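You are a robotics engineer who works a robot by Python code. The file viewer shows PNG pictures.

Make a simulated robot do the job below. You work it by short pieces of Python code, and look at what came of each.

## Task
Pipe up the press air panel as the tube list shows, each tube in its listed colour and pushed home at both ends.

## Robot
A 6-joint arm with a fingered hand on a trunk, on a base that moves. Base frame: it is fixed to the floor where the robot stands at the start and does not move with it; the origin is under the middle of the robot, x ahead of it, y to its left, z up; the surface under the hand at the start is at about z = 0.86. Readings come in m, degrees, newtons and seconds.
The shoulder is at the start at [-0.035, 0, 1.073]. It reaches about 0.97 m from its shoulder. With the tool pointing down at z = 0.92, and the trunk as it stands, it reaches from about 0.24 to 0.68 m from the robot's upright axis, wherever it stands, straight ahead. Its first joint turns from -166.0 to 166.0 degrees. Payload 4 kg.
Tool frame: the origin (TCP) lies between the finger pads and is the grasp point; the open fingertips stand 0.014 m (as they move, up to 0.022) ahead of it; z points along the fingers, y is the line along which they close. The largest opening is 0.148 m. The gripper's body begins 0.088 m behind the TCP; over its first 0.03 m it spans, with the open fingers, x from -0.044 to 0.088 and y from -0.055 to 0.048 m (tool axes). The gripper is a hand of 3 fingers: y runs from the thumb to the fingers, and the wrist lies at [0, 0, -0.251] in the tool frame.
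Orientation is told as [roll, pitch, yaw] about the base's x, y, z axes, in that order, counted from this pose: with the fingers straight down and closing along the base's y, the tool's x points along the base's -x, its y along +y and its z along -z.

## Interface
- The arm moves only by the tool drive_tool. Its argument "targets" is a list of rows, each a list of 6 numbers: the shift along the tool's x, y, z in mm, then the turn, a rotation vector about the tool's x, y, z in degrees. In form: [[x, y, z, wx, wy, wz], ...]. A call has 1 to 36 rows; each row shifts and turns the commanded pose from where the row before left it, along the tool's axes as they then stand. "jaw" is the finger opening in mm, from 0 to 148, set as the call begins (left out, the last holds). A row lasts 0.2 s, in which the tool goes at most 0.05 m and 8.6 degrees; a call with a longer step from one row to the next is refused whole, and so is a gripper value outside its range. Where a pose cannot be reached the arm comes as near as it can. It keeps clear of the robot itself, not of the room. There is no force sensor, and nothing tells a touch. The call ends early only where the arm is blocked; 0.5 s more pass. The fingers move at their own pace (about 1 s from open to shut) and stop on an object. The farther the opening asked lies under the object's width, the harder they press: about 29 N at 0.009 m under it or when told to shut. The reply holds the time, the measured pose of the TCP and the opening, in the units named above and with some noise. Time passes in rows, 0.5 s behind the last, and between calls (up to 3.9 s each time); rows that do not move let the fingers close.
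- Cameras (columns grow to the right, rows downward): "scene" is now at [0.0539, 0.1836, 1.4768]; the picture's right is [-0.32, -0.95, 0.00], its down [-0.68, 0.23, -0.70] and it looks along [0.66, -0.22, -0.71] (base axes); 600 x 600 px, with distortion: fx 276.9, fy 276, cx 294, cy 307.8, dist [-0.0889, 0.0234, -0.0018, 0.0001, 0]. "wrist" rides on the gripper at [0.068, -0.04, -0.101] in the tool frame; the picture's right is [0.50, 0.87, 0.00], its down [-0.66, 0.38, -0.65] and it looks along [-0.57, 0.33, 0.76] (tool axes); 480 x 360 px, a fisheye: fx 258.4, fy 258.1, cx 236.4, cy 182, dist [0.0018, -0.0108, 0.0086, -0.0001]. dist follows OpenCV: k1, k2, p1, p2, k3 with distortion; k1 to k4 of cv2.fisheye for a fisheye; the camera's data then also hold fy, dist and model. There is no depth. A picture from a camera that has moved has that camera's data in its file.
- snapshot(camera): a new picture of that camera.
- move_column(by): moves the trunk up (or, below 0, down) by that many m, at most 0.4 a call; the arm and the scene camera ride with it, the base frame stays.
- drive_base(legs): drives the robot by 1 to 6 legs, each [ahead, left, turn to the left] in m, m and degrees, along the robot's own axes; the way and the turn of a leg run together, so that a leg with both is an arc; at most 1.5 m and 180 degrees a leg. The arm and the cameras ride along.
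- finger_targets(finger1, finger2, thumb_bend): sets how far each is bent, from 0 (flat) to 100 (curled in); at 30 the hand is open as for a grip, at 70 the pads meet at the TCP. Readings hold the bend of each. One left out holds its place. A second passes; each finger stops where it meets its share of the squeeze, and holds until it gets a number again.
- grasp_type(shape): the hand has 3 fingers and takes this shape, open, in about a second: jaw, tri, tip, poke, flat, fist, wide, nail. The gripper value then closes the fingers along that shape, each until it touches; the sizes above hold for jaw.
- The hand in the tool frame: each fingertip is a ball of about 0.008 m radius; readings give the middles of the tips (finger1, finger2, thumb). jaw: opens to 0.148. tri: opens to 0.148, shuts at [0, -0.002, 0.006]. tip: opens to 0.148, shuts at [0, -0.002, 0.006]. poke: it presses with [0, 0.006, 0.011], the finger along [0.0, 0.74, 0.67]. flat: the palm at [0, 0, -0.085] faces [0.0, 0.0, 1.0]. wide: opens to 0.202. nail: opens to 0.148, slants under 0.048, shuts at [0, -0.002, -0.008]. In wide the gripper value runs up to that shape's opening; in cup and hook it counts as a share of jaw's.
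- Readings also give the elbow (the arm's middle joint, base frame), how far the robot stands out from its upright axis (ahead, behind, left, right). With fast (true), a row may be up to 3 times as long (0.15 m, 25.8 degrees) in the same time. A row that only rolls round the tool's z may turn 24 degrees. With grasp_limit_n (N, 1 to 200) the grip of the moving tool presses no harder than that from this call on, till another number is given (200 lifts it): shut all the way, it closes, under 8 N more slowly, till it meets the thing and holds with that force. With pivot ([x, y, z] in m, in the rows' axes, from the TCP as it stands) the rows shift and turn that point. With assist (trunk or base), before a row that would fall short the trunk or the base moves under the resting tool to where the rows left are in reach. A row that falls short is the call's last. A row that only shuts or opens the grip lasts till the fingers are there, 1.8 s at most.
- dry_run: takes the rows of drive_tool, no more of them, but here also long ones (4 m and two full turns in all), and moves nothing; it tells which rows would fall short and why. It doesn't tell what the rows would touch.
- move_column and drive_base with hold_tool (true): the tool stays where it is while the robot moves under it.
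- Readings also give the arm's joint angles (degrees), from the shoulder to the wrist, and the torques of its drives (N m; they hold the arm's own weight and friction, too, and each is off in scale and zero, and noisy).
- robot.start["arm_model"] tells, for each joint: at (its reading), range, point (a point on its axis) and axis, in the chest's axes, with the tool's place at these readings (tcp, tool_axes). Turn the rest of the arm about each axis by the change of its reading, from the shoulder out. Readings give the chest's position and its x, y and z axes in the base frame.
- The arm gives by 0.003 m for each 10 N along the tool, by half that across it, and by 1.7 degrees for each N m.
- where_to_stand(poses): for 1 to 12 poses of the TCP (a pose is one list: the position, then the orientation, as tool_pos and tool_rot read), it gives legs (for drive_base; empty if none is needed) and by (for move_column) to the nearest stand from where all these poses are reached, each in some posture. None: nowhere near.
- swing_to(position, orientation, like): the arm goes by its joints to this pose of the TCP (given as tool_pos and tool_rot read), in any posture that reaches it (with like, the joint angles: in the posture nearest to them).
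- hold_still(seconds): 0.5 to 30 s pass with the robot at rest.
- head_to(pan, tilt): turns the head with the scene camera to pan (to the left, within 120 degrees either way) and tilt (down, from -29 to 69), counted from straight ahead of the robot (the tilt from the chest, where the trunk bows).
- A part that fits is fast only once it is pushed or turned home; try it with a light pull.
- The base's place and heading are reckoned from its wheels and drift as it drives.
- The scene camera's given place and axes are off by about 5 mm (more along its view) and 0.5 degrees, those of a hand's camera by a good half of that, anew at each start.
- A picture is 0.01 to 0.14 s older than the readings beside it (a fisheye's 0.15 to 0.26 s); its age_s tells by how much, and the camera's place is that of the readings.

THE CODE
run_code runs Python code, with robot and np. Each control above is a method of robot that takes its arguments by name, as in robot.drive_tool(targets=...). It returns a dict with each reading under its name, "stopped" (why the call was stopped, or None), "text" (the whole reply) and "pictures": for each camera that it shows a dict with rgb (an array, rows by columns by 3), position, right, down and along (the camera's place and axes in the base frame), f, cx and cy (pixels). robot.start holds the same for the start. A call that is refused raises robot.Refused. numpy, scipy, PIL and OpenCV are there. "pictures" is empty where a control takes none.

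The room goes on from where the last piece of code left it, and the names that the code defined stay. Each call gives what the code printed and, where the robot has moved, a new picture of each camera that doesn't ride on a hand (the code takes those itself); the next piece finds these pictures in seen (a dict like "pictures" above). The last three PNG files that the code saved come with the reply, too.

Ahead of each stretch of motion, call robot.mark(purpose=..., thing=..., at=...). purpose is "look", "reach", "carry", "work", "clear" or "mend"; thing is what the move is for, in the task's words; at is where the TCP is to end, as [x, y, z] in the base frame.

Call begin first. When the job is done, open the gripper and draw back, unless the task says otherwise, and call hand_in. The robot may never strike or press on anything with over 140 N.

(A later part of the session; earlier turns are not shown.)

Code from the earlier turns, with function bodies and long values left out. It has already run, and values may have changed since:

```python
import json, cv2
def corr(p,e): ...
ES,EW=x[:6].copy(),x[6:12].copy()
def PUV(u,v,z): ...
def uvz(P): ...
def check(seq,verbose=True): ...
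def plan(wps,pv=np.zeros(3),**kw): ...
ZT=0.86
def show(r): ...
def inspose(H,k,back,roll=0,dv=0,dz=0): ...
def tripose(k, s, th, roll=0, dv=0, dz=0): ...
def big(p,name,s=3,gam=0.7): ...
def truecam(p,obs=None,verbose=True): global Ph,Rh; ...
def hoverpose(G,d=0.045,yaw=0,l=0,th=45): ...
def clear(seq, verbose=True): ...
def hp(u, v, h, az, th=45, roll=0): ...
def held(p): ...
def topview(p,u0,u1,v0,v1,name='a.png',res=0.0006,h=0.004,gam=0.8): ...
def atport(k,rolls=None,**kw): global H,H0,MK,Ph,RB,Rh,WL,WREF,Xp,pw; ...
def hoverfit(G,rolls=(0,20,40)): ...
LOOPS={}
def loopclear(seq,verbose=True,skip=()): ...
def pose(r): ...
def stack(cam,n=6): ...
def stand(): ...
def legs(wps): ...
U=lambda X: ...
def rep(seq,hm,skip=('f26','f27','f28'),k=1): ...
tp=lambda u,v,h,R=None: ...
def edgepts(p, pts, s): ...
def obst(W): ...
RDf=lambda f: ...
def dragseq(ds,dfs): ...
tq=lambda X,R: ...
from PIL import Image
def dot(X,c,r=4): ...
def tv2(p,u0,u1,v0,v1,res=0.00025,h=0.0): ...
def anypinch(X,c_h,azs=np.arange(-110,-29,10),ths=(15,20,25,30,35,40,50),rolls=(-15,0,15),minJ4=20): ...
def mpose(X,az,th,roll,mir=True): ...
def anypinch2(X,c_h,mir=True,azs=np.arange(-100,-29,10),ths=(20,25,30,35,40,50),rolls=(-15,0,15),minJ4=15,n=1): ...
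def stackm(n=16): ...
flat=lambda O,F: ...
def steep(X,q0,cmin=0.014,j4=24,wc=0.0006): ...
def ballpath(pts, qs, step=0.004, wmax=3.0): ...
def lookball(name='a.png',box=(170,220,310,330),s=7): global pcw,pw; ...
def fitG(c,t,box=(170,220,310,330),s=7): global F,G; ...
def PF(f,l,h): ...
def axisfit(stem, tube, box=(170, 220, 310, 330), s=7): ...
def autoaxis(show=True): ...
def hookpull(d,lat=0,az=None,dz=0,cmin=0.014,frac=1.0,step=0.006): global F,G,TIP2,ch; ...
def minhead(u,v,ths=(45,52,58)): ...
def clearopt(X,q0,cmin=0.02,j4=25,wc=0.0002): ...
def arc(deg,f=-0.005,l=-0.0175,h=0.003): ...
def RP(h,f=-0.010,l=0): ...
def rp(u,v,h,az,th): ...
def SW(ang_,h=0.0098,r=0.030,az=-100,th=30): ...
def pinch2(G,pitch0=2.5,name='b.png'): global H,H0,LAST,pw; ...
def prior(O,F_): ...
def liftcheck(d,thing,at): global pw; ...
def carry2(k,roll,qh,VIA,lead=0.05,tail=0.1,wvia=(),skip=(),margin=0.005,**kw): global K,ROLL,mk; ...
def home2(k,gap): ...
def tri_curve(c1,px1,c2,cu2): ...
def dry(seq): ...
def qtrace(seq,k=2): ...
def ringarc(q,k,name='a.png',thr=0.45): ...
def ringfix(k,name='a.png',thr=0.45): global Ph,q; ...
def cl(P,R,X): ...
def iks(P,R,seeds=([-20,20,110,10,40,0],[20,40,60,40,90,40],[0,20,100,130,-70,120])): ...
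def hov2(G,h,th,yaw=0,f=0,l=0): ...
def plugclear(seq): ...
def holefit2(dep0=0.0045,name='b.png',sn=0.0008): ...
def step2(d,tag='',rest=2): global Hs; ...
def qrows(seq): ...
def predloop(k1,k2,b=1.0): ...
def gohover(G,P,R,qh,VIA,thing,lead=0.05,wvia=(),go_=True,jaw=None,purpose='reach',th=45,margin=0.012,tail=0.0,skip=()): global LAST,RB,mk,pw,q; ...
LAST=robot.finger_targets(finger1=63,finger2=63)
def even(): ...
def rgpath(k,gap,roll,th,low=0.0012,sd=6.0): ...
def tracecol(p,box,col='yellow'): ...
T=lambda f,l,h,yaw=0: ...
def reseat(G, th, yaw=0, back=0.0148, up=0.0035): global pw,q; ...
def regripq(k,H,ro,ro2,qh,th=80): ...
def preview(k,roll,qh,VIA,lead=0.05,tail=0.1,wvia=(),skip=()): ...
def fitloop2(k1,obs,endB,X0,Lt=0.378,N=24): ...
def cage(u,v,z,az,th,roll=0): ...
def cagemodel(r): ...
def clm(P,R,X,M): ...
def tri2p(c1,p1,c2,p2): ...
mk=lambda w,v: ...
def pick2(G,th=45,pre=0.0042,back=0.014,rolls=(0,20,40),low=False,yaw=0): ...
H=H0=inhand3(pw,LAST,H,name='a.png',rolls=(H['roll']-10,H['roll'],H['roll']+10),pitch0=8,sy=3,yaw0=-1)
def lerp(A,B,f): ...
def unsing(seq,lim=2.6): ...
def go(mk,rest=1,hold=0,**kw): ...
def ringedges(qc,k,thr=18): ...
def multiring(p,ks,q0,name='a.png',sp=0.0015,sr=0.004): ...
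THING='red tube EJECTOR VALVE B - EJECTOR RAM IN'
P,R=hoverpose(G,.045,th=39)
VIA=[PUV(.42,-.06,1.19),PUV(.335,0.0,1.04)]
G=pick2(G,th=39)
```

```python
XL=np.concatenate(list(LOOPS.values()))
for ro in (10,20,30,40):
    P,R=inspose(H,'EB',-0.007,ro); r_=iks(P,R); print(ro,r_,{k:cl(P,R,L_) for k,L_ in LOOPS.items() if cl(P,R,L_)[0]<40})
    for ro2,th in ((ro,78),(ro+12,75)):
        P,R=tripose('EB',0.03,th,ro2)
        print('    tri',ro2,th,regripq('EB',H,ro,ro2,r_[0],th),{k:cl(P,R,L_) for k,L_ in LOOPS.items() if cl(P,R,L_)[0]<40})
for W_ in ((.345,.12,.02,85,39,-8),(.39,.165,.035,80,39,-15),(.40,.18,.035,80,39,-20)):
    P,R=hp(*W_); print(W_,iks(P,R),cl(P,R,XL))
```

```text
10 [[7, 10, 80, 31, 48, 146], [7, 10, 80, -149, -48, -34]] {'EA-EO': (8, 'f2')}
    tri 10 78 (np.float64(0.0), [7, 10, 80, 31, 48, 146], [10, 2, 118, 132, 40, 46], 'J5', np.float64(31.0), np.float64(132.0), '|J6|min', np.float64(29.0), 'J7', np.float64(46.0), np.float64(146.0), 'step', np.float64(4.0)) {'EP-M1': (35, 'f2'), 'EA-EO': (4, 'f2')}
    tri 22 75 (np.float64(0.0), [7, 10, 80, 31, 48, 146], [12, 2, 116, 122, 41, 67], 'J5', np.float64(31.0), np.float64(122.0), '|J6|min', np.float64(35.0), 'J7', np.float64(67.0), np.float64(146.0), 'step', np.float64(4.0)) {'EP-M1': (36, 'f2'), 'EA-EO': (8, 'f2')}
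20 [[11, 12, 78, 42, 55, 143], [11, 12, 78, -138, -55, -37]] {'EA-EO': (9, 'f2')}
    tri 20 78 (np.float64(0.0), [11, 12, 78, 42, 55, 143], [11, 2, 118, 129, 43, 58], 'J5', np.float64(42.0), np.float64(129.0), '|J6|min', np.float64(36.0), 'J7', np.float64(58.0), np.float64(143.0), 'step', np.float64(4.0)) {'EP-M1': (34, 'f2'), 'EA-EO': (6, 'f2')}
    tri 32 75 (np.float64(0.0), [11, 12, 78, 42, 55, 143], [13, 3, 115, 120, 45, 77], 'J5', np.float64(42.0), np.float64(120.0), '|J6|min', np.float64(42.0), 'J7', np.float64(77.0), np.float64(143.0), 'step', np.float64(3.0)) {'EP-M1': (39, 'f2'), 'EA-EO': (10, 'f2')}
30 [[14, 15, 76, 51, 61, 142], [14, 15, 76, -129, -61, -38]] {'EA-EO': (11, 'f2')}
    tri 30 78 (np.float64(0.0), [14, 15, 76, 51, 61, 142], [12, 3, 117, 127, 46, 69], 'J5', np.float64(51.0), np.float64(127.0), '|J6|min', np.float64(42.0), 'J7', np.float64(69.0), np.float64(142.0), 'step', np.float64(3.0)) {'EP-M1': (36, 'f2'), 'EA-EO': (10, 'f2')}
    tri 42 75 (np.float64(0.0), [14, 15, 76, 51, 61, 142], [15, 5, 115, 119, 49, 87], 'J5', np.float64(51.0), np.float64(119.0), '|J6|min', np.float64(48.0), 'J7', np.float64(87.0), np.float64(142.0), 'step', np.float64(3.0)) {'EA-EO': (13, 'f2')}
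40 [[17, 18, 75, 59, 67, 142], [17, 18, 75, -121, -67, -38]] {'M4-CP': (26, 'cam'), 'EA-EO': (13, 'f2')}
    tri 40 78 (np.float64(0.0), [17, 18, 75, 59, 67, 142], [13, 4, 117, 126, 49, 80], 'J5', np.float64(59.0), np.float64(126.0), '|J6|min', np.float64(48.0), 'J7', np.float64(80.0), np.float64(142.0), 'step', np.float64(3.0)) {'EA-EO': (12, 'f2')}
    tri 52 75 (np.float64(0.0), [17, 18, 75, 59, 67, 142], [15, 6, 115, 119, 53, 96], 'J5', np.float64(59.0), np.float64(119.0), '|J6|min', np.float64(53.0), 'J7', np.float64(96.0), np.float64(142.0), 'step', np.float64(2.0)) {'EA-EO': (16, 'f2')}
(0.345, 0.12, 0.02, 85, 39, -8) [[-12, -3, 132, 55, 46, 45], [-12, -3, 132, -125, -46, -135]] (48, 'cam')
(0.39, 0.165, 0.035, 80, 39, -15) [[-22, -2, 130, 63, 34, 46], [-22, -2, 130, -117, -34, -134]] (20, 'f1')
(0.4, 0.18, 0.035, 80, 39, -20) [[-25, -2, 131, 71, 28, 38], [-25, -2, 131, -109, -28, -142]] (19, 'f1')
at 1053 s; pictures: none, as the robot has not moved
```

```python
VIA=[PUV(.345,.135,.888),PUV(.368,.182,.908),PUV(.345,.125,1.0),PUV(.345,.01,1.11),PUV(.405,-.115,1.15),PUV(.50,-.155,1.115)]
sq=preview('EB',20,[11,12,78,42,55,143],VIA,lead=0.0,tail=0.08,wvia=[(56,44,50),(48,52,70),(44,55,105)])
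tail=PUV(.302,-.315,ZT+.007)
for P_,R_ in sq:
    c=P_+R_@(H['O']-H['a']*0.028); d=tail-c; h=c[2]-tail[2]; dh=np.linalg.norm(d[:2]); mx=np.sqrt(max(.38**2-h*h,0))
    if dh>mx: tail[:2]=c[:2]+d[:2]*mx/dh
    print(uvz(c).round(3),uvz(tail).round(3),round(np.linalg.norm(tail-c),3))
```

```text
rows 25 ok True ikerr 0.0 qend [ 12.   9.  83.  43.  54. 141.] min [-20. -36.  83.  43.  44.  44.] max [ 19.   9. 132.  56.  58. 141.] step [5. 6. 5. 3. 4. 7.] zmin 0.8586 umax 0.5859
panel clearance mm 35.2 (24, 'f21')
loop EA-EO 17 mm (24, 'f2', [0.589, -0.123, 1.045])
True 0.035 0.017 True {'EA-EO': 35}
0 [ -4.  -1. 131.  46.  57.  44.] [0.307 0.089 0.868] az 90 el -6
2 [-12.  -3. 131.  52.  49.  46.] [0.343 0.132 0.887] az 87 el -6
4 [-20.  -4. 128.  56.  44.  50.] [0.367 0.181 0.914] az 86 el -4
6 [-16. -16. 132.  54.  45.  54.] [0.353 0.147 0.971] az 79 el -3
8 [ -9. -26. 132.  51.  49.  62.] [0.341 0.106 1.023] az 72 el -3
10 [ -2. -33. 129.  48.  52.  70.] [0.34  0.06  1.073] az 61 el -3
12 [  6. -36. 125.  46.  54.  81.] [0.345 0.009 1.11 ] az 47 el -1
14 [ 14. -34. 120.  45.  55.  93.] [ 0.359 -0.044  1.132] az 33 el 0
16 [ 19. -27. 112.  44.  55. 105.] [ 0.388 -0.1    1.148] az 20 el 1
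18 [ 19. -16. 103.  44.  55. 119.] [ 0.441 -0.132  1.142] az 11 el 0
20 [ 17.  -6.  94.  43.  55. 132.] [ 0.497 -0.154  1.116] az 3 el -2
22 [ 14.   5.  86.  43.  54. 141.] [ 0.552 -0.159  1.08 ] az 0 el -5
24 [ 12.   9.  83.  43.  54. 141.] [ 0.577 -0.154  1.058] az 1 el -6
[0.307 0.077 0.872] [ 0.302 -0.303  0.868] 0.38
[0.323 0.095 0.88 ] [ 0.303 -0.284  0.868] 0.38
[0.342 0.12  0.891] [ 0.306 -0.257  0.868] 0.38
[0.357 0.149 0.899] [ 0.31  -0.227  0.868] 0.38
[0.366 0.169 0.918] [ 0.313 -0.204  0.868] 0.38
[0.358 0.154 0.947] [ 0.313 -0.204  0.868] 0.369
[0.35  0.135 0.974] [ 0.313 -0.204  0.868] 0.357
[0.342 0.116 1.   ] [ 0.313 -0.204  0.868] 0.347
[0.336 0.095 1.026] [ 0.313 -0.204  0.868] 0.339
[0.334 0.074 1.051] [ 0.313 -0.204  0.868] 0.333
[0.333 0.05  1.075] [ 0.313 -0.204  0.868] 0.329
[0.334 0.026 1.097] [ 0.313 -0.204  0.868] 0.325
[0.336 0.001 1.113] [ 0.313 -0.204  0.868] 0.32
[ 0.34  -0.023  1.124] [ 0.313 -0.204  0.868] 0.315
[ 0.348 -0.05   1.134] [ 0.313 -0.204  0.868] 0.31
[ 0.359 -0.077  1.143] [ 0.313 -0.204  0.868] 0.307
[ 0.376 -0.103  1.15 ] [ 0.313 -0.204  0.868] 0.306
[ 0.4   -0.121  1.152] [ 0.313 -0.204  0.868] 0.308
[ 0.429 -0.135  1.145] [ 0.313 -0.204  0.868] 0.308
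[ 0.457 -0.146  1.133] [ 0.313 -0.204  0.868] 0.307
[ 0.485 -0.155  1.119] [ 0.313 -0.204  0.868] 0.309
[ 0.513 -0.16   1.103] [ 0.313 -0.204  0.868] 0.312
[ 0.54  -0.16   1.084] [ 0.313 -0.204  0.868] 0.316
[ 0.559 -0.157  1.068] [ 0.313 -0.204  0.868] 0.32
[ 0.565 -0.155  1.062] [ 0.313 -0.204  0.868] 0.322
at 1053 s; pictures: scene
```

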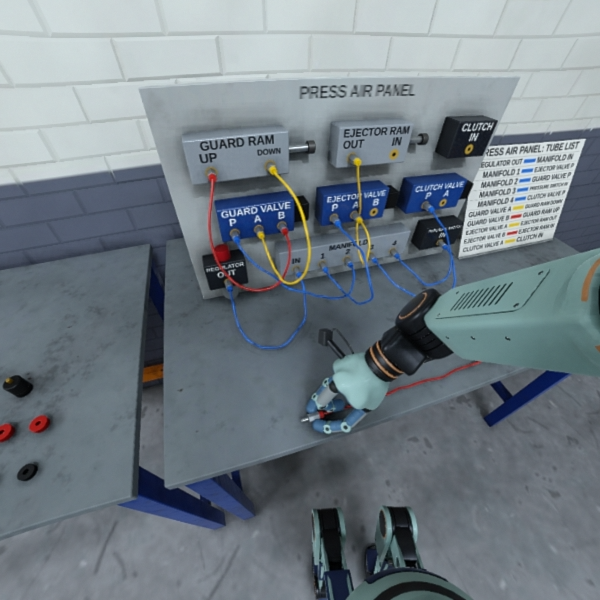

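```python
VIA=[PUV(.345,.135,.888),PUV(.368,.182,.908),PUV(.348,.128,1.005),PUV(.347,.012,1.125),PUV(.41,-.115,1.165),PUV(.505,-.155,1.122)]
if liftcheck(PUV(.004,.010,.009),THING,inspose(H,'EB',.014,20)[0]) and even():
    e=carry2('EB',20,[11,12,78,42,55,143],VIA,lead=0.0,tail=0.08,wvia=[(56,44,50),(48,52,70),(44,55,105)],pitch0=6,sp=2.5)
```

```text
tips [[0.0119, 0.0014, 0.0054], [-0.0134, 0.0016, 0.0059]] dist 25.3
rows 25 ok True ikerr 0.0 qend [ 12.   9.  83.  43.  54. 141.] min [-20. -37.  83.  43.  44.  47.] max [ 19.   9. 132.  56.  58. 141.] step [5. 6. 5. 3. 4. 7.] zmin 0.868 umax 0.5859
panel clearance mm 35.2 (24, 'f21')
loop REG-MIN 39 mm (3, 'f1', [0.445, 0.129, 0.904])
loop EA-EO 17 mm (24, 'f2', [0.589, -0.123, 1.045])
t 1059.4 err mm [ 0.4  0.7 -0.8] deg 0.33 q [11.9, 9.4, 0.0, 82.6, 43.3, 54.2, 141.0]
1059.4 fingers [69.0, 67.0, 100.0] [[0.0119, 0.0014, 0.0054], [-0.0134, 0.0016, 0.0059], [0.0015, 0.0282, -0.0376]] 0.0374
pinch in plug frame mm [-11.6   0.    2. ] yaw,pitch [-0.2  9. ] roll 11 tip(G) [30.   0.6  6.9] rms 5.13
  EB [0.2 0.8] q 0.032 r 9.64 True
rings ['EB'] cam shift uvz mm [-0.1 -0.4 -0.6] res px [ 0.01 -0.01]
tip-port uvz mm [-13.   -1.4  -2.5] yaw,pitch [-2.2  2. ]
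patches ['EB', 'EBl', 't0', 't1', 't2']
at 1060 s; pictures: scene, b.png, w.png
```

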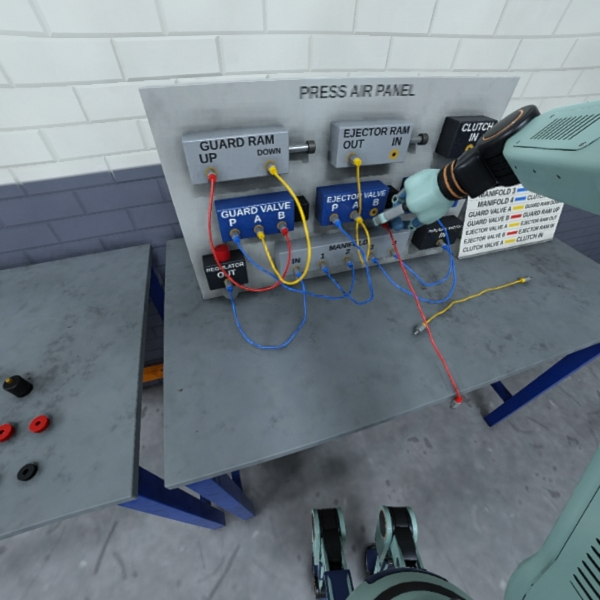

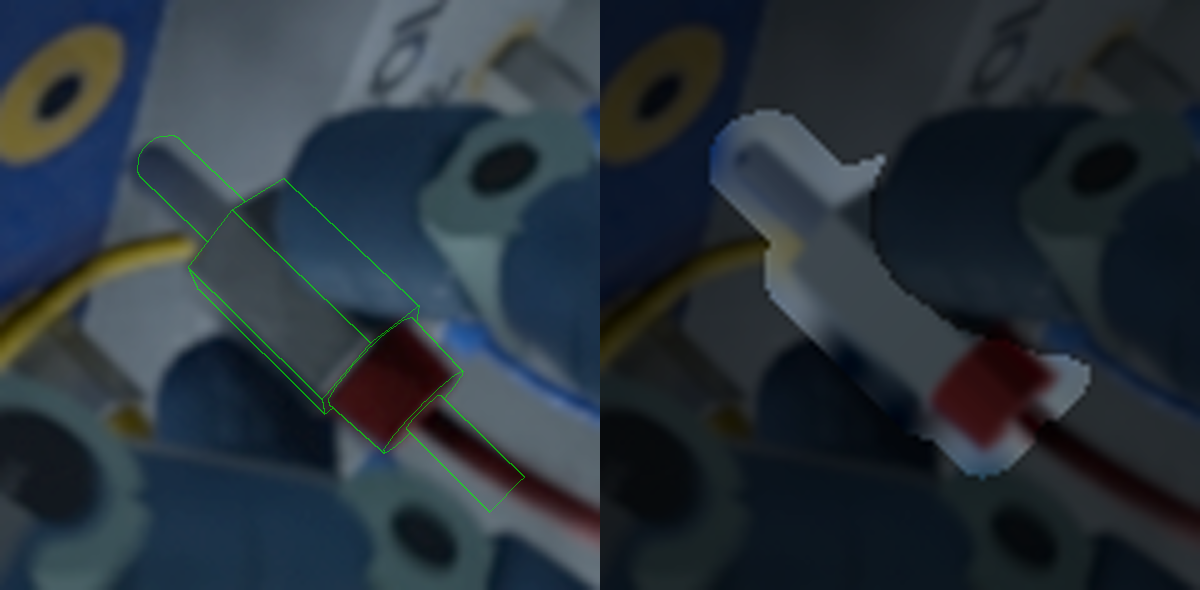

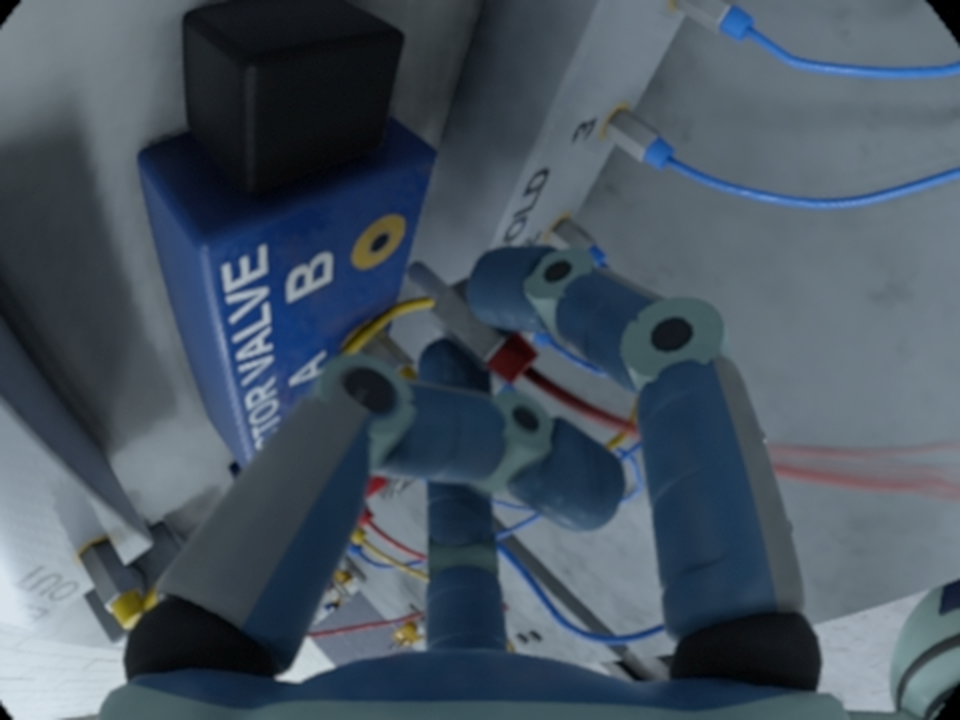

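```python
ps=stack('scene',8); cs_=corr(ps,ES)
Image.fromarray(cv2.resize(ps['rgb'][360:440,415:495],None,fx=10,fy=10,interpolation=cv2.INTER_CUBIC)).save('b.png')
topview(ps,0.18,0.50,-0.45,0.05,name='a.png',res=0.0005)
pw=stack('wrist',6); big(pw,'w.png',2); print(uvz(cs_['position']))
```

```text
[0.1315 0.1794 1.3597]
at 1062 s; pictures: b.png, a.png, w.png
```

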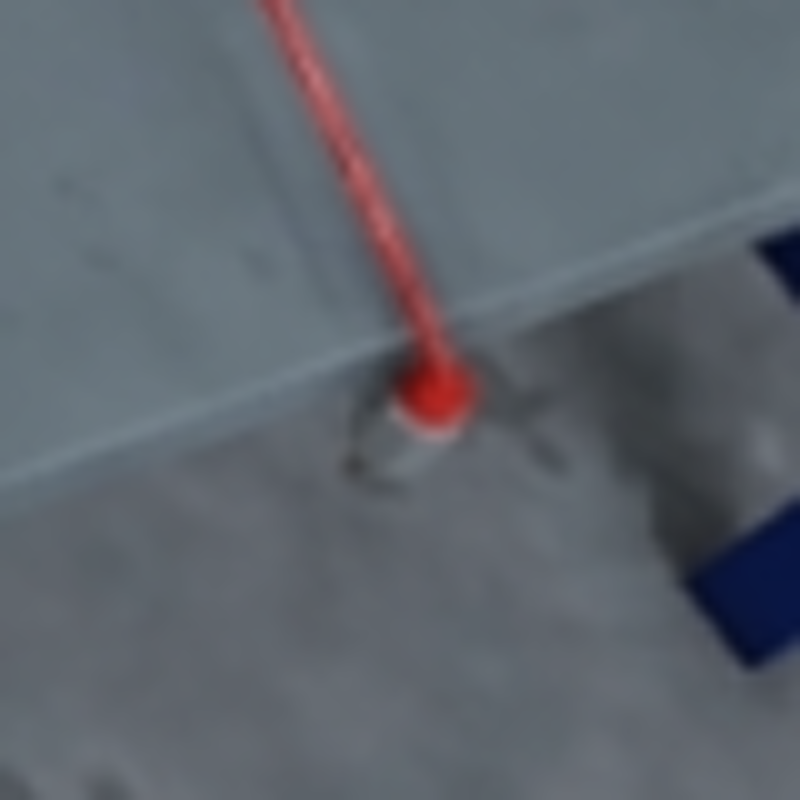

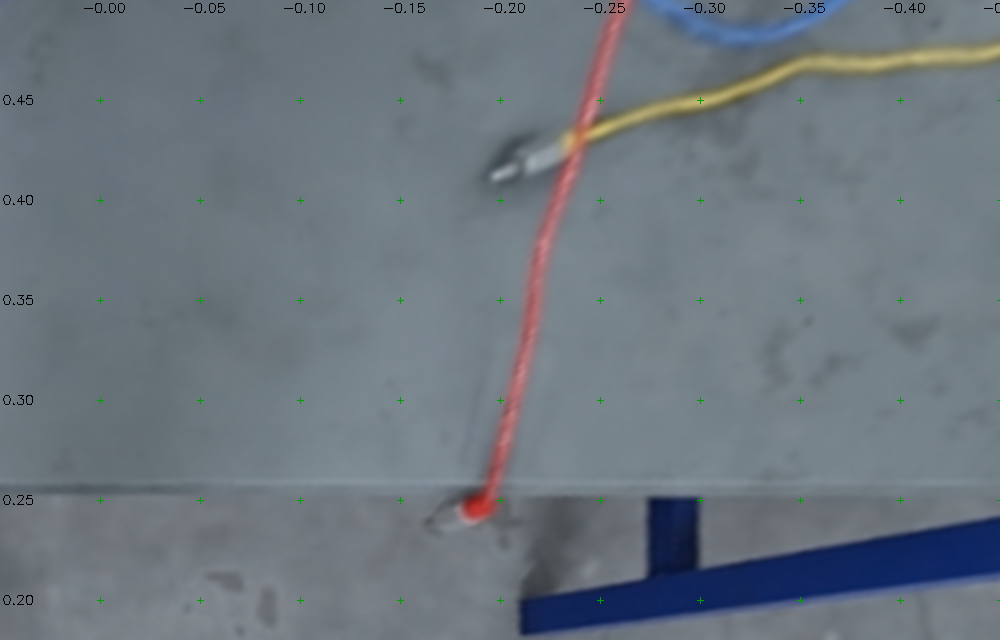

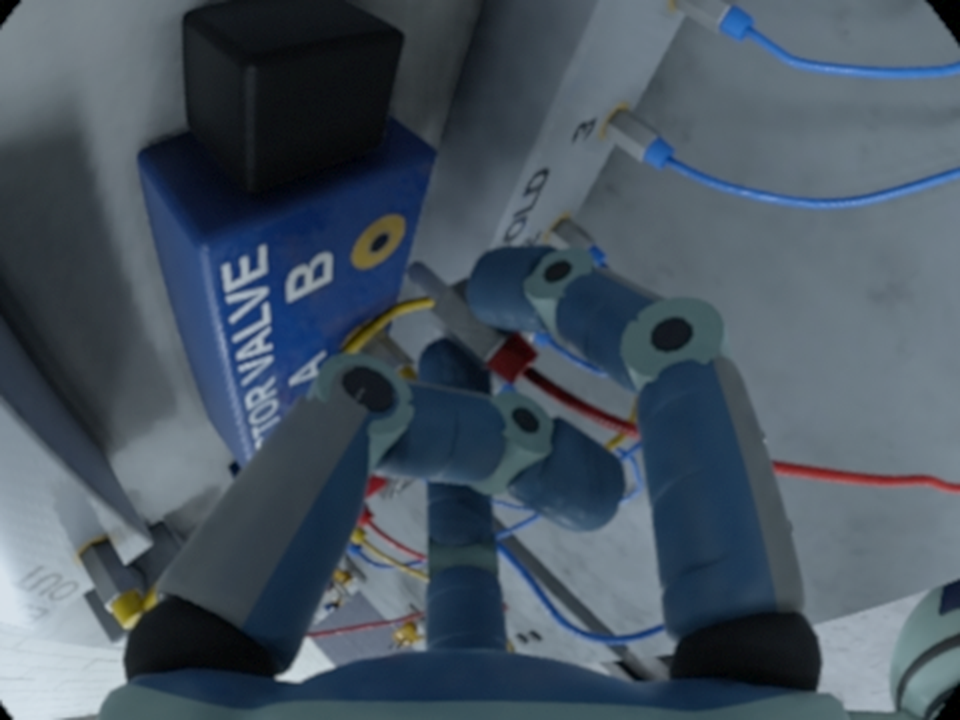

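```python
pvc=H['O']-H['a']*0.028; P0,R0_=pose(LAST); print('collar now',uvz(P0+R0_@pvc))
E_=PUV(.255,-.19,.862)
WP=[(.528,-.175,1.116,0,46,20),(.478,-.205,1.166,0,57,20),(.44,-.24,1.208,0,65,20),(.42,-.28,1.242,0,70,20),(.405,-.32,1.262,0,73,20)]
W=[hp(u,v,z-ZT,az,th,ro) for u,v,z,az,th,ro in WP]
print([round(np.linalg.norm(PUV(*w[:3])-E_),3) for w in WP], np.linalg.norm(P0+R0_@pvc-E_))
sq=plan(W,pvc,w=5,v=0.02); print(check(sq),clear(sq),loopclear(sq),dry(sq)); qtrace(sq)
```

```text
collar now [ 0.566  -0.1534  1.0592]
[np.float64(0.373), np.float64(0.377), np.float64(0.396), np.float64(0.424), np.float64(0.447)] 0.37008061795759534
rows 19 ok True ikerr 0.0 qend [ 53.  -3.  89.  84.  75. 111.] min [ 12.  -9.  83.  43.  54. 111.] max [ 53.   9.  98.  84.  75. 141.] step [3. 2. 2. 4. 2. 3.] zmin 1.0464 umax 0.5839
panel clearance mm 37.1 (0, 'f21')
loop EA-EO 20 mm (0, 'f2', [0.589, -0.123, 1.045])
True 0.03713554748152359 0.020308671720443337 True
0 [ 12.   9.  83.  44.  54. 141.] [ 0.575 -0.155  1.061] az 1 el -6
2 [ 15.   5.  85.  47.  55. 137.] [ 0.559 -0.164  1.089] az 0 el -3
4 [ 19.   1.  88.  52.  56. 133.] [ 0.538 -0.177  1.118] az 0 el 1
6 [ 24.  -3.  93.  59.  56. 126.] [ 0.513 -0.191  1.144] az -2 el 6
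8 [ 29.  -6.  96.  66.  58. 120.] [ 0.489 -0.207  1.168] az -4 el 11
10 [ 35.  -8.  98.  72.  62. 116.] [ 0.466 -0.225  1.192] az -6 el 15
12 [ 41.  -9.  97.  77.  66. 113.] [ 0.448 -0.248  1.217] az -7 el 19
14 [ 46.  -7.  95.  80.  70. 112.] [ 0.434 -0.275  1.241] az -9 el 23
16 [ 51.  -5.  91.  83.  74. 112.] [ 0.421 -0.306  1.259] az -10 el 25
18 [ 53.  -3.  89.  84.  75. 111.] [ 0.415 -0.322  1.267] az -10 el 26
at 1062 s; pictures: scene
```

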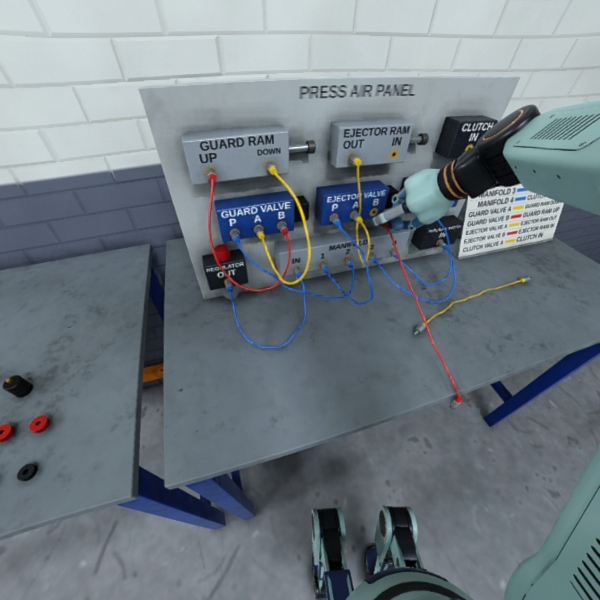

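```python
robot.mark(purpose='mend',thing=THING,at=W[3][0].round(3).tolist())
go(lambda w,v: plan(W[:4],pvc,w=w*0.7,v=v*0.55),rest=2); show(LAST)
pw=stack('wrist',4); big(pw,'w.png',2); print(held(pw)[1:])
ps=stack('scene',6); cs_=corr(ps,ES); topview(ps,0.18,0.50,-0.45,0.05,name='a.png',res=0.0005)
```

```text
t 1065.9 err mm [-0.8 -0.3 -1. ] deg 0.46 q [47.5, -6.6, 0.0, 93.8, 80.9, 71.1, 111.4]
1065.9 fingers [69.0, 67.0, 100.0] [[0.0107, 0.0001, 0.0051], [-0.0134, 0.0016, 0.0059], [0.0015, 0.0282, -0.0376]] 0.037
(array([[-0.2259,  0.5363],
       [-0.2075,  0.2007]]), 0.7864796301676487)
at 1067 s; pictures: scene, w.png, a.png
```

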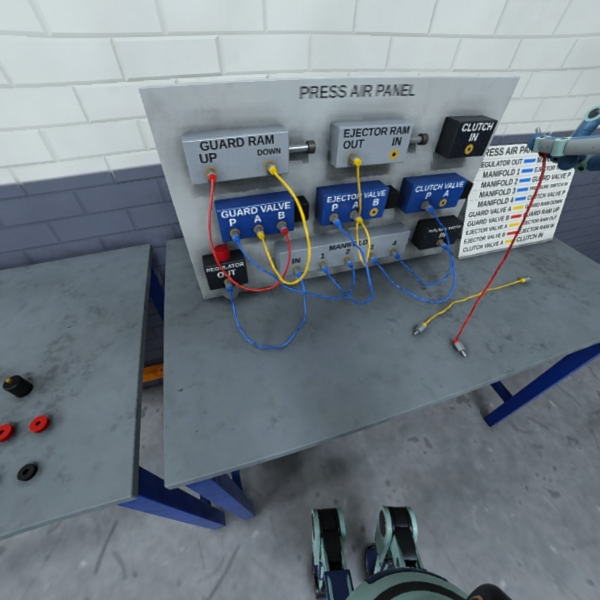

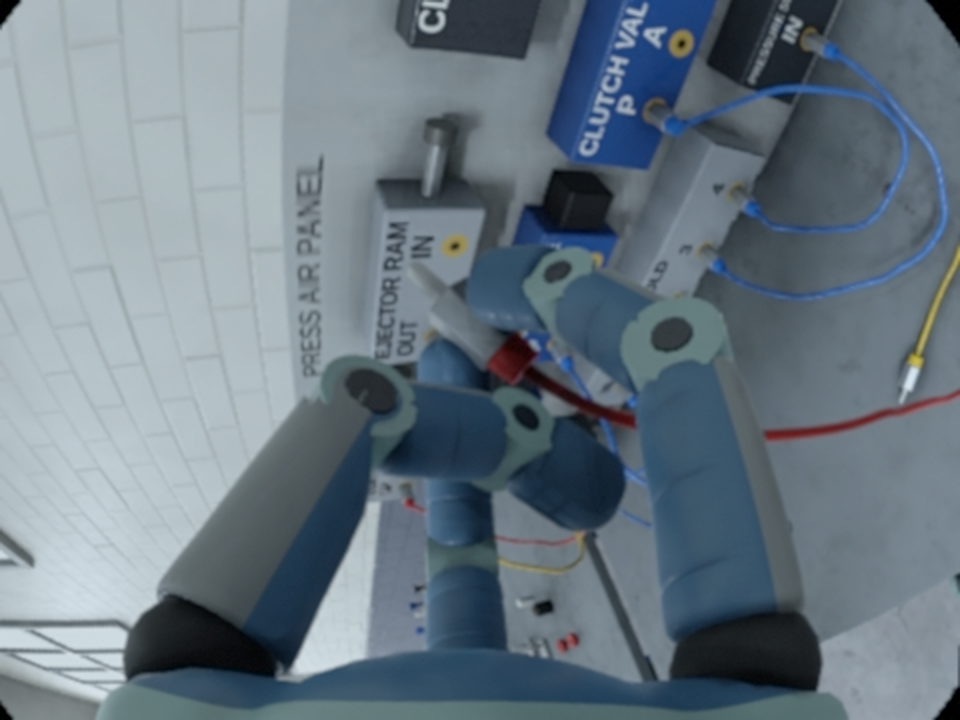

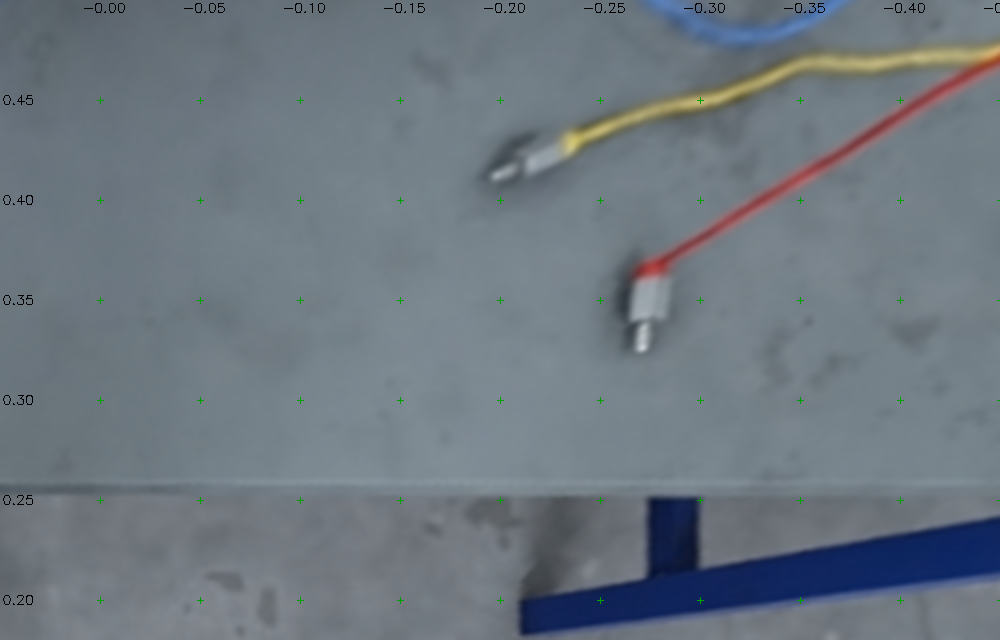

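```python
WP=[(.397,-.262,1.256,0,72,20),(.38,-.218,1.251,0,71,20),(.378,-.175,1.237,0,69,20)]
W=[hp(u,v,z-ZT,az,th,ro) for u,v,z,az,th,ro in WP]
qR=truecam(pw); pR=pw; csR=cs_; psR=ps
robot.mark(purpose='mend',thing=THING,at=W[-1][0].round(3).tolist())
go(lambda w,v: plan(W,pvc,w=w*0.7,v=v*0.5),rest=2); show(LAST)
pw=stack('wrist',4); big(pw,'w.png',2); print(held(pw)[1:])
ps=stack('scene',6); cs_=corr(ps,ES); topview(ps,0.18,0.50,-0.45,0.05,name='a.png',res=0.0005)
```

```text
rings ['CA', 'EI'] true-read uvz mm [ 1.2 -1.7 -0.6] deg 0.26
DRY: would fall short: row 5, 6, 7, 8, 9 (row 5: the arm would meet the robot's body; short by 0.018 m and 0.0 degrees; the last pose is in reach with the trunk moved by 0.1 m; with assist the robot looks for a place from which the rows are in reach)
fingertips at the last pose, as now bent (base frame):
DRY: would fall short: row 5, 6, 7, 8, 9 (row 5: the arm would meet the robot's body; short by 0.018 m and 0.0 degrees; the last pose is in reach with the trunk moved by 0.1 m; with assist the robot looks for a place from which the rows are in reach)
fingertips at the last pose, as now bent (base frame):
DRY: would fall short: row 5, 6, 7, 8, 9, 10 (row 5: the arm would meet the robot's body; short by 0.009 m and 0.0 degrees; the last pose is in reach with the trunk moved by 0.1 m; with assist the robot looks for a place from which the rows are in reach)
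fingertips at the last pose, as now bent (base fra
DRY: would fall short: row 5, 6, 7, 8, 9, 10 (row 5: the arm would meet the robot's body; short by 0.009 m and 0.0 degrees; the last pose is in reach with the trunk moved by 0.1 m; with assist the robot looks for a place from which the rows are in reach)
fingertips at the last pose, as now bent (base fra
DRY: would fall short: row 5, 6, 7, 8, 9, 10 (row 5: the arm would meet the robot's body; short by 0.009 m and 0.0 degrees; the last pose is in reach with the trunk moved by 0.1 m; with assist the robot looks for a place from which the rows are in reach)
fingertips at the last pose, as now bent (base fra
DRY: would fall short: row 6, 7, 8, 9, 10, 11 (row 6: the arm would meet the robot's body; short by 0.014 m and 0.0 degrees; the last pose is in reach with the trunk moved by 0.1 m; with assist the robot looks for a place from which the rows are in reach)
fingertips at the last pose, as now bent (base fr
DRY: would fall short: row 6, 7, 8, 9, 10, 11 (row 6: the arm would meet the robot's body; short by 0.014 m and 0.0 degrees; the last pose is in reach with the trunk moved by 0.1 m; with assist the robot looks for a place from which the rows are in reach)
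fingertips at the last pose, as now bent (base fr
DRY: would fall short: row 6, 7, 8, 9, 10, 11, 12 (row 6: the arm would meet the robot's body; short by 0.008 m and 0.0 degrees; the last pose is in reach with the trunk moved by 0.1 m; with assist the robot looks for a place from which the rows are in reach)
fingertips at the last pose, as now bent (bas
DRY: would fall short: row 7, 8, 9, 10, 11, 12 (row 7: the arm would meet the robot's body; short by 0.012 m and 0.0 degrees; the last pose is in reach with the trunk moved by 0.1 m; with assist the robot looks for a place from which the rows are in reach)
fingertips at the last pose, as now bent (base f
Traceback (most recent call last):
  File "code661", line 5, in <module>
    go(lambda w,v: plan(W,pvc,w=w*0.7,v=v*0.5),rest=2); show(LAST)
    ~~^^^^^^^^^^^^^^^^^^^^^^^^^^^^^^^^^^^^^^^^^^^^^^^^
  File "code631", line 16, in go
    else: raise RuntimeError('no path')
          ^^^^^^^^^^^^^^^^^^^^^^^^^^^^^
RuntimeError: no path
at 1067 s; pictures: scene
```

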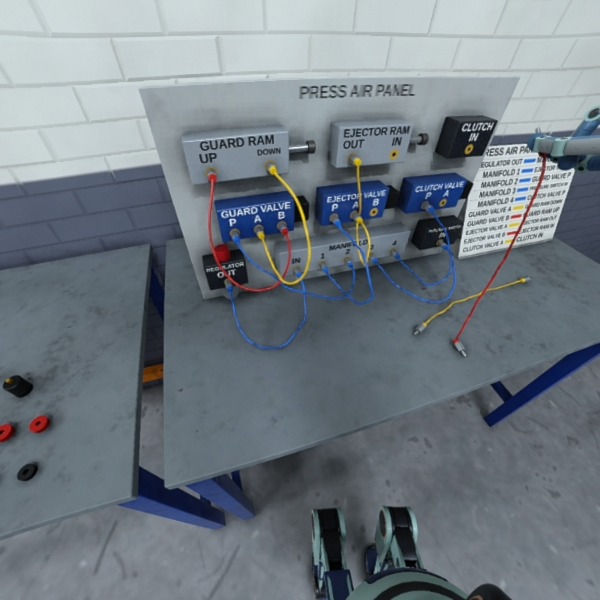

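```python
WP=[(.395,-.255,1.256,12,70,17),(.375,-.205,1.251,26,68,13),(.37,-.16,1.236,35,64,10)]
W=[hp(u,v,z-ZT,az,th,ro) for u,v,z,az,th,ro in WP]
sq=plan(W,pvc,w=5,v=0.02); ok=dry(sq); print(ok); qtrace(sq)
if ok:
    robot.mark(purpose='mend',thing=THING,at=W[-1][0].round(3).tolist())
    go(lambda w,v: plan(W,pvc,w=w*0.7,v=v*0.5),rest=2); show(LAST)
    pw=stack('wrist',4); big(pw,'w.png',2); print(held(pw)[1:])
    ps=stack('scene',6); cs_=corr(ps,ES); topview(ps,0.18,0.50,-0.45,0.05,name='a.png',res=0.0005)
```

```text
True
0 [ 48.  -7.  94.  81.  73. 111.] [ 0.427 -0.28   1.247] az -7 el 24
2 [ 51.  -5.  91.  81.  83. 108.] [ 0.41 -0.26  1.26] az 2 el 24
4 [ 51.  -5.  90.  79.  92. 103.] [ 0.394 -0.23   1.259] az 13 el 23
6 [49. -6. 90. 76. 97. 98.] [ 0.383 -0.192  1.253] az 23 el 22
8 [46. -7. 91. 73. 99. 95.] [ 0.38  -0.159  1.241] az 31 el 19
9 [45. -7. 91. 72. 99. 94.] [ 0.38  -0.155  1.239] az 32 el 19
t 1069.8 err mm [ 1.9 -0.2  1.6] deg 0.51 q [44.7, -7.1, 0.0, 90.2, 72.4, 99.3, 95.1]
1069.8 fingers [69.0, 67.0, 100.0] [[0.0107, 0.0001, 0.0051], [-0.0134, 0.0016, 0.0059], [0.0015, 0.0282, -0.0376]] 0.0371
(array([[-0.1444,  0.7394],
       [-0.1076, -0.4319]]), 0.8373567008333355)
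at 1071 s; pictures: scene, w.png, a.png
```

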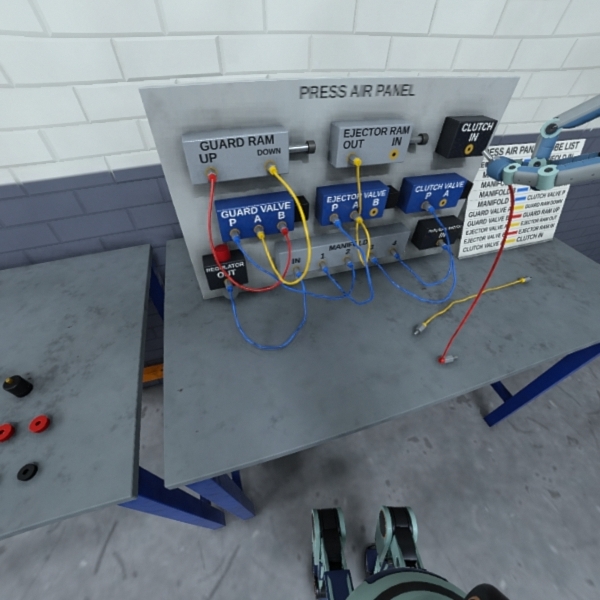

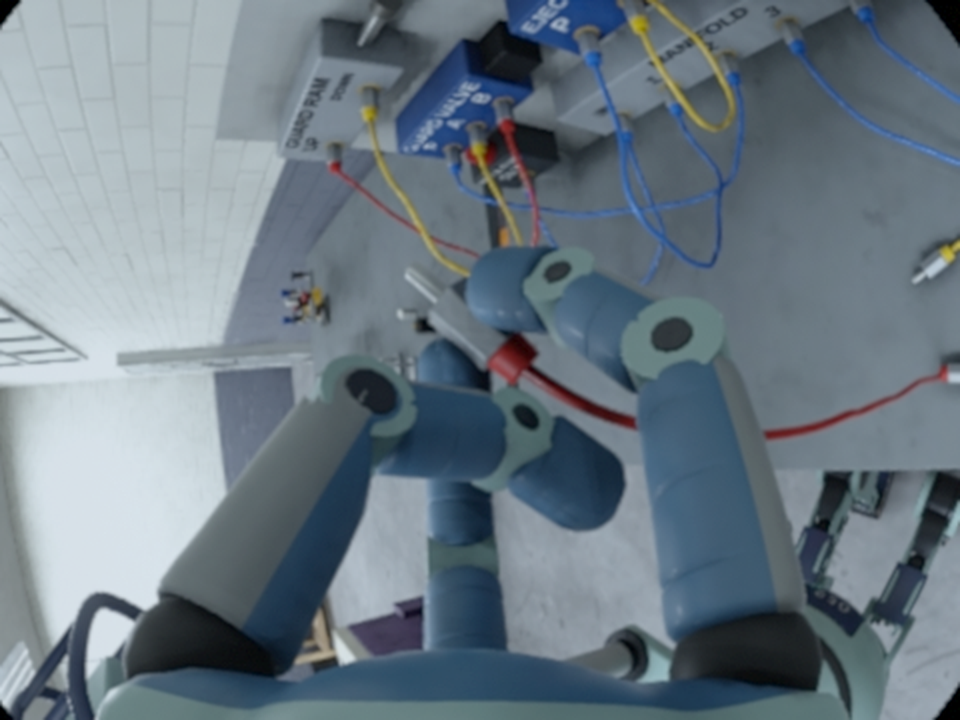

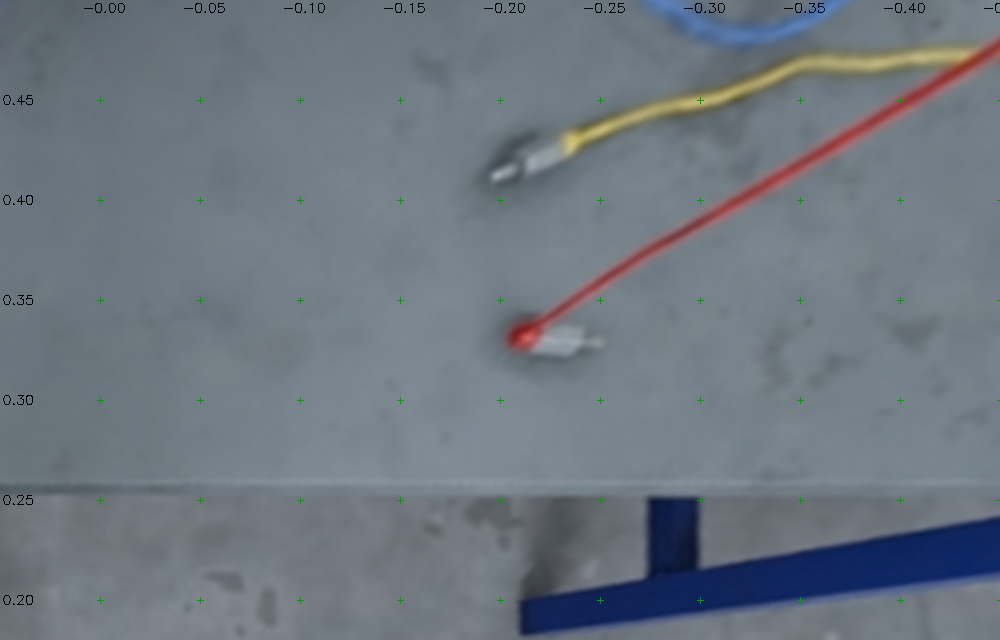

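```python
K='EB'; ROLL=20
W=[hp(.45,-.158,1.21-ZT,20,57,14),hp(.515,-.158,1.163-ZT,8,48,18),hp(.548,-.157,1.105-ZT,2,40,20),inspose(H,'EB',0.014,20)]
mk=lambda w,v: plan(W,pvc,w=w,v=v*0.7)
sq=mk(7.5,.04); ok=check(sq); c=clear(sq); m=loopclear(sq); print(plugclear(sq))
if ok and c>0.01 and m>0.005:
    robot.mark(purpose='carry',thing=THING,at=W[-1][0].round(3).tolist())
    go(mk,rest=2); print(even()); e=atport('EB',pitch0=8,sp=2.5)
    ps=stack('scene',6); cs_=corr(ps,ES); topview(ps,0.18,0.50,-0.45,0.05,name='a.png',res=0.0006)
```

```text
rows 13 ok True ikerr 0.0 qend [ 12.  11.  79.  41.  58. 142.] min [12. -7. 79. 41. 58. 95.] max [ 45.  11.  90.  72.  99. 142.] step [4. 2. 2. 4. 7. 6.] zmin 1.0447 umax 0.5881
panel clearance mm 32.9 (12, 'f21')
loop EA-EO 19 mm (12, 'f2', [0.589, -0.123, 1.045])
{'EA-EO': 35}
t 1074.2 err mm [ 0.1 -1.1 -0.6] deg 0.6 q [12.3, 11.0, 0.0, 79.0, 41.5, 58.2, 141.4]
True
1074.2 fingers [69.0, 67.0, 100.0] [[0.0107, 0.0001, 0.0051], [-0.0139, 0.0028, 0.0059], [0.0015, 0.0282, -0.0376]] 0.0372
pinch in plug frame mm [-11.8   0.4   3.6] yaw,pitch [ 0.9 10.4] roll 11 tip(G) [30.4  1.6  6.1] rms 5.27
  EB [ 2.6 -1.5] q 0.032 r 9.88 True
rings ['EB'] cam shift uvz mm [ 1.1 -0.6 -0. ] res px [-0.01 -0.02]
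tip-port uvz mm [-13.1  -1.9  -0.5] yaw,pitch [0.7 2.2]
patches ['EB', 'EBl', 't0', 't1', 't2', 't3']
at 1077 s; pictures: scene, b.png, w.png, a.png
```

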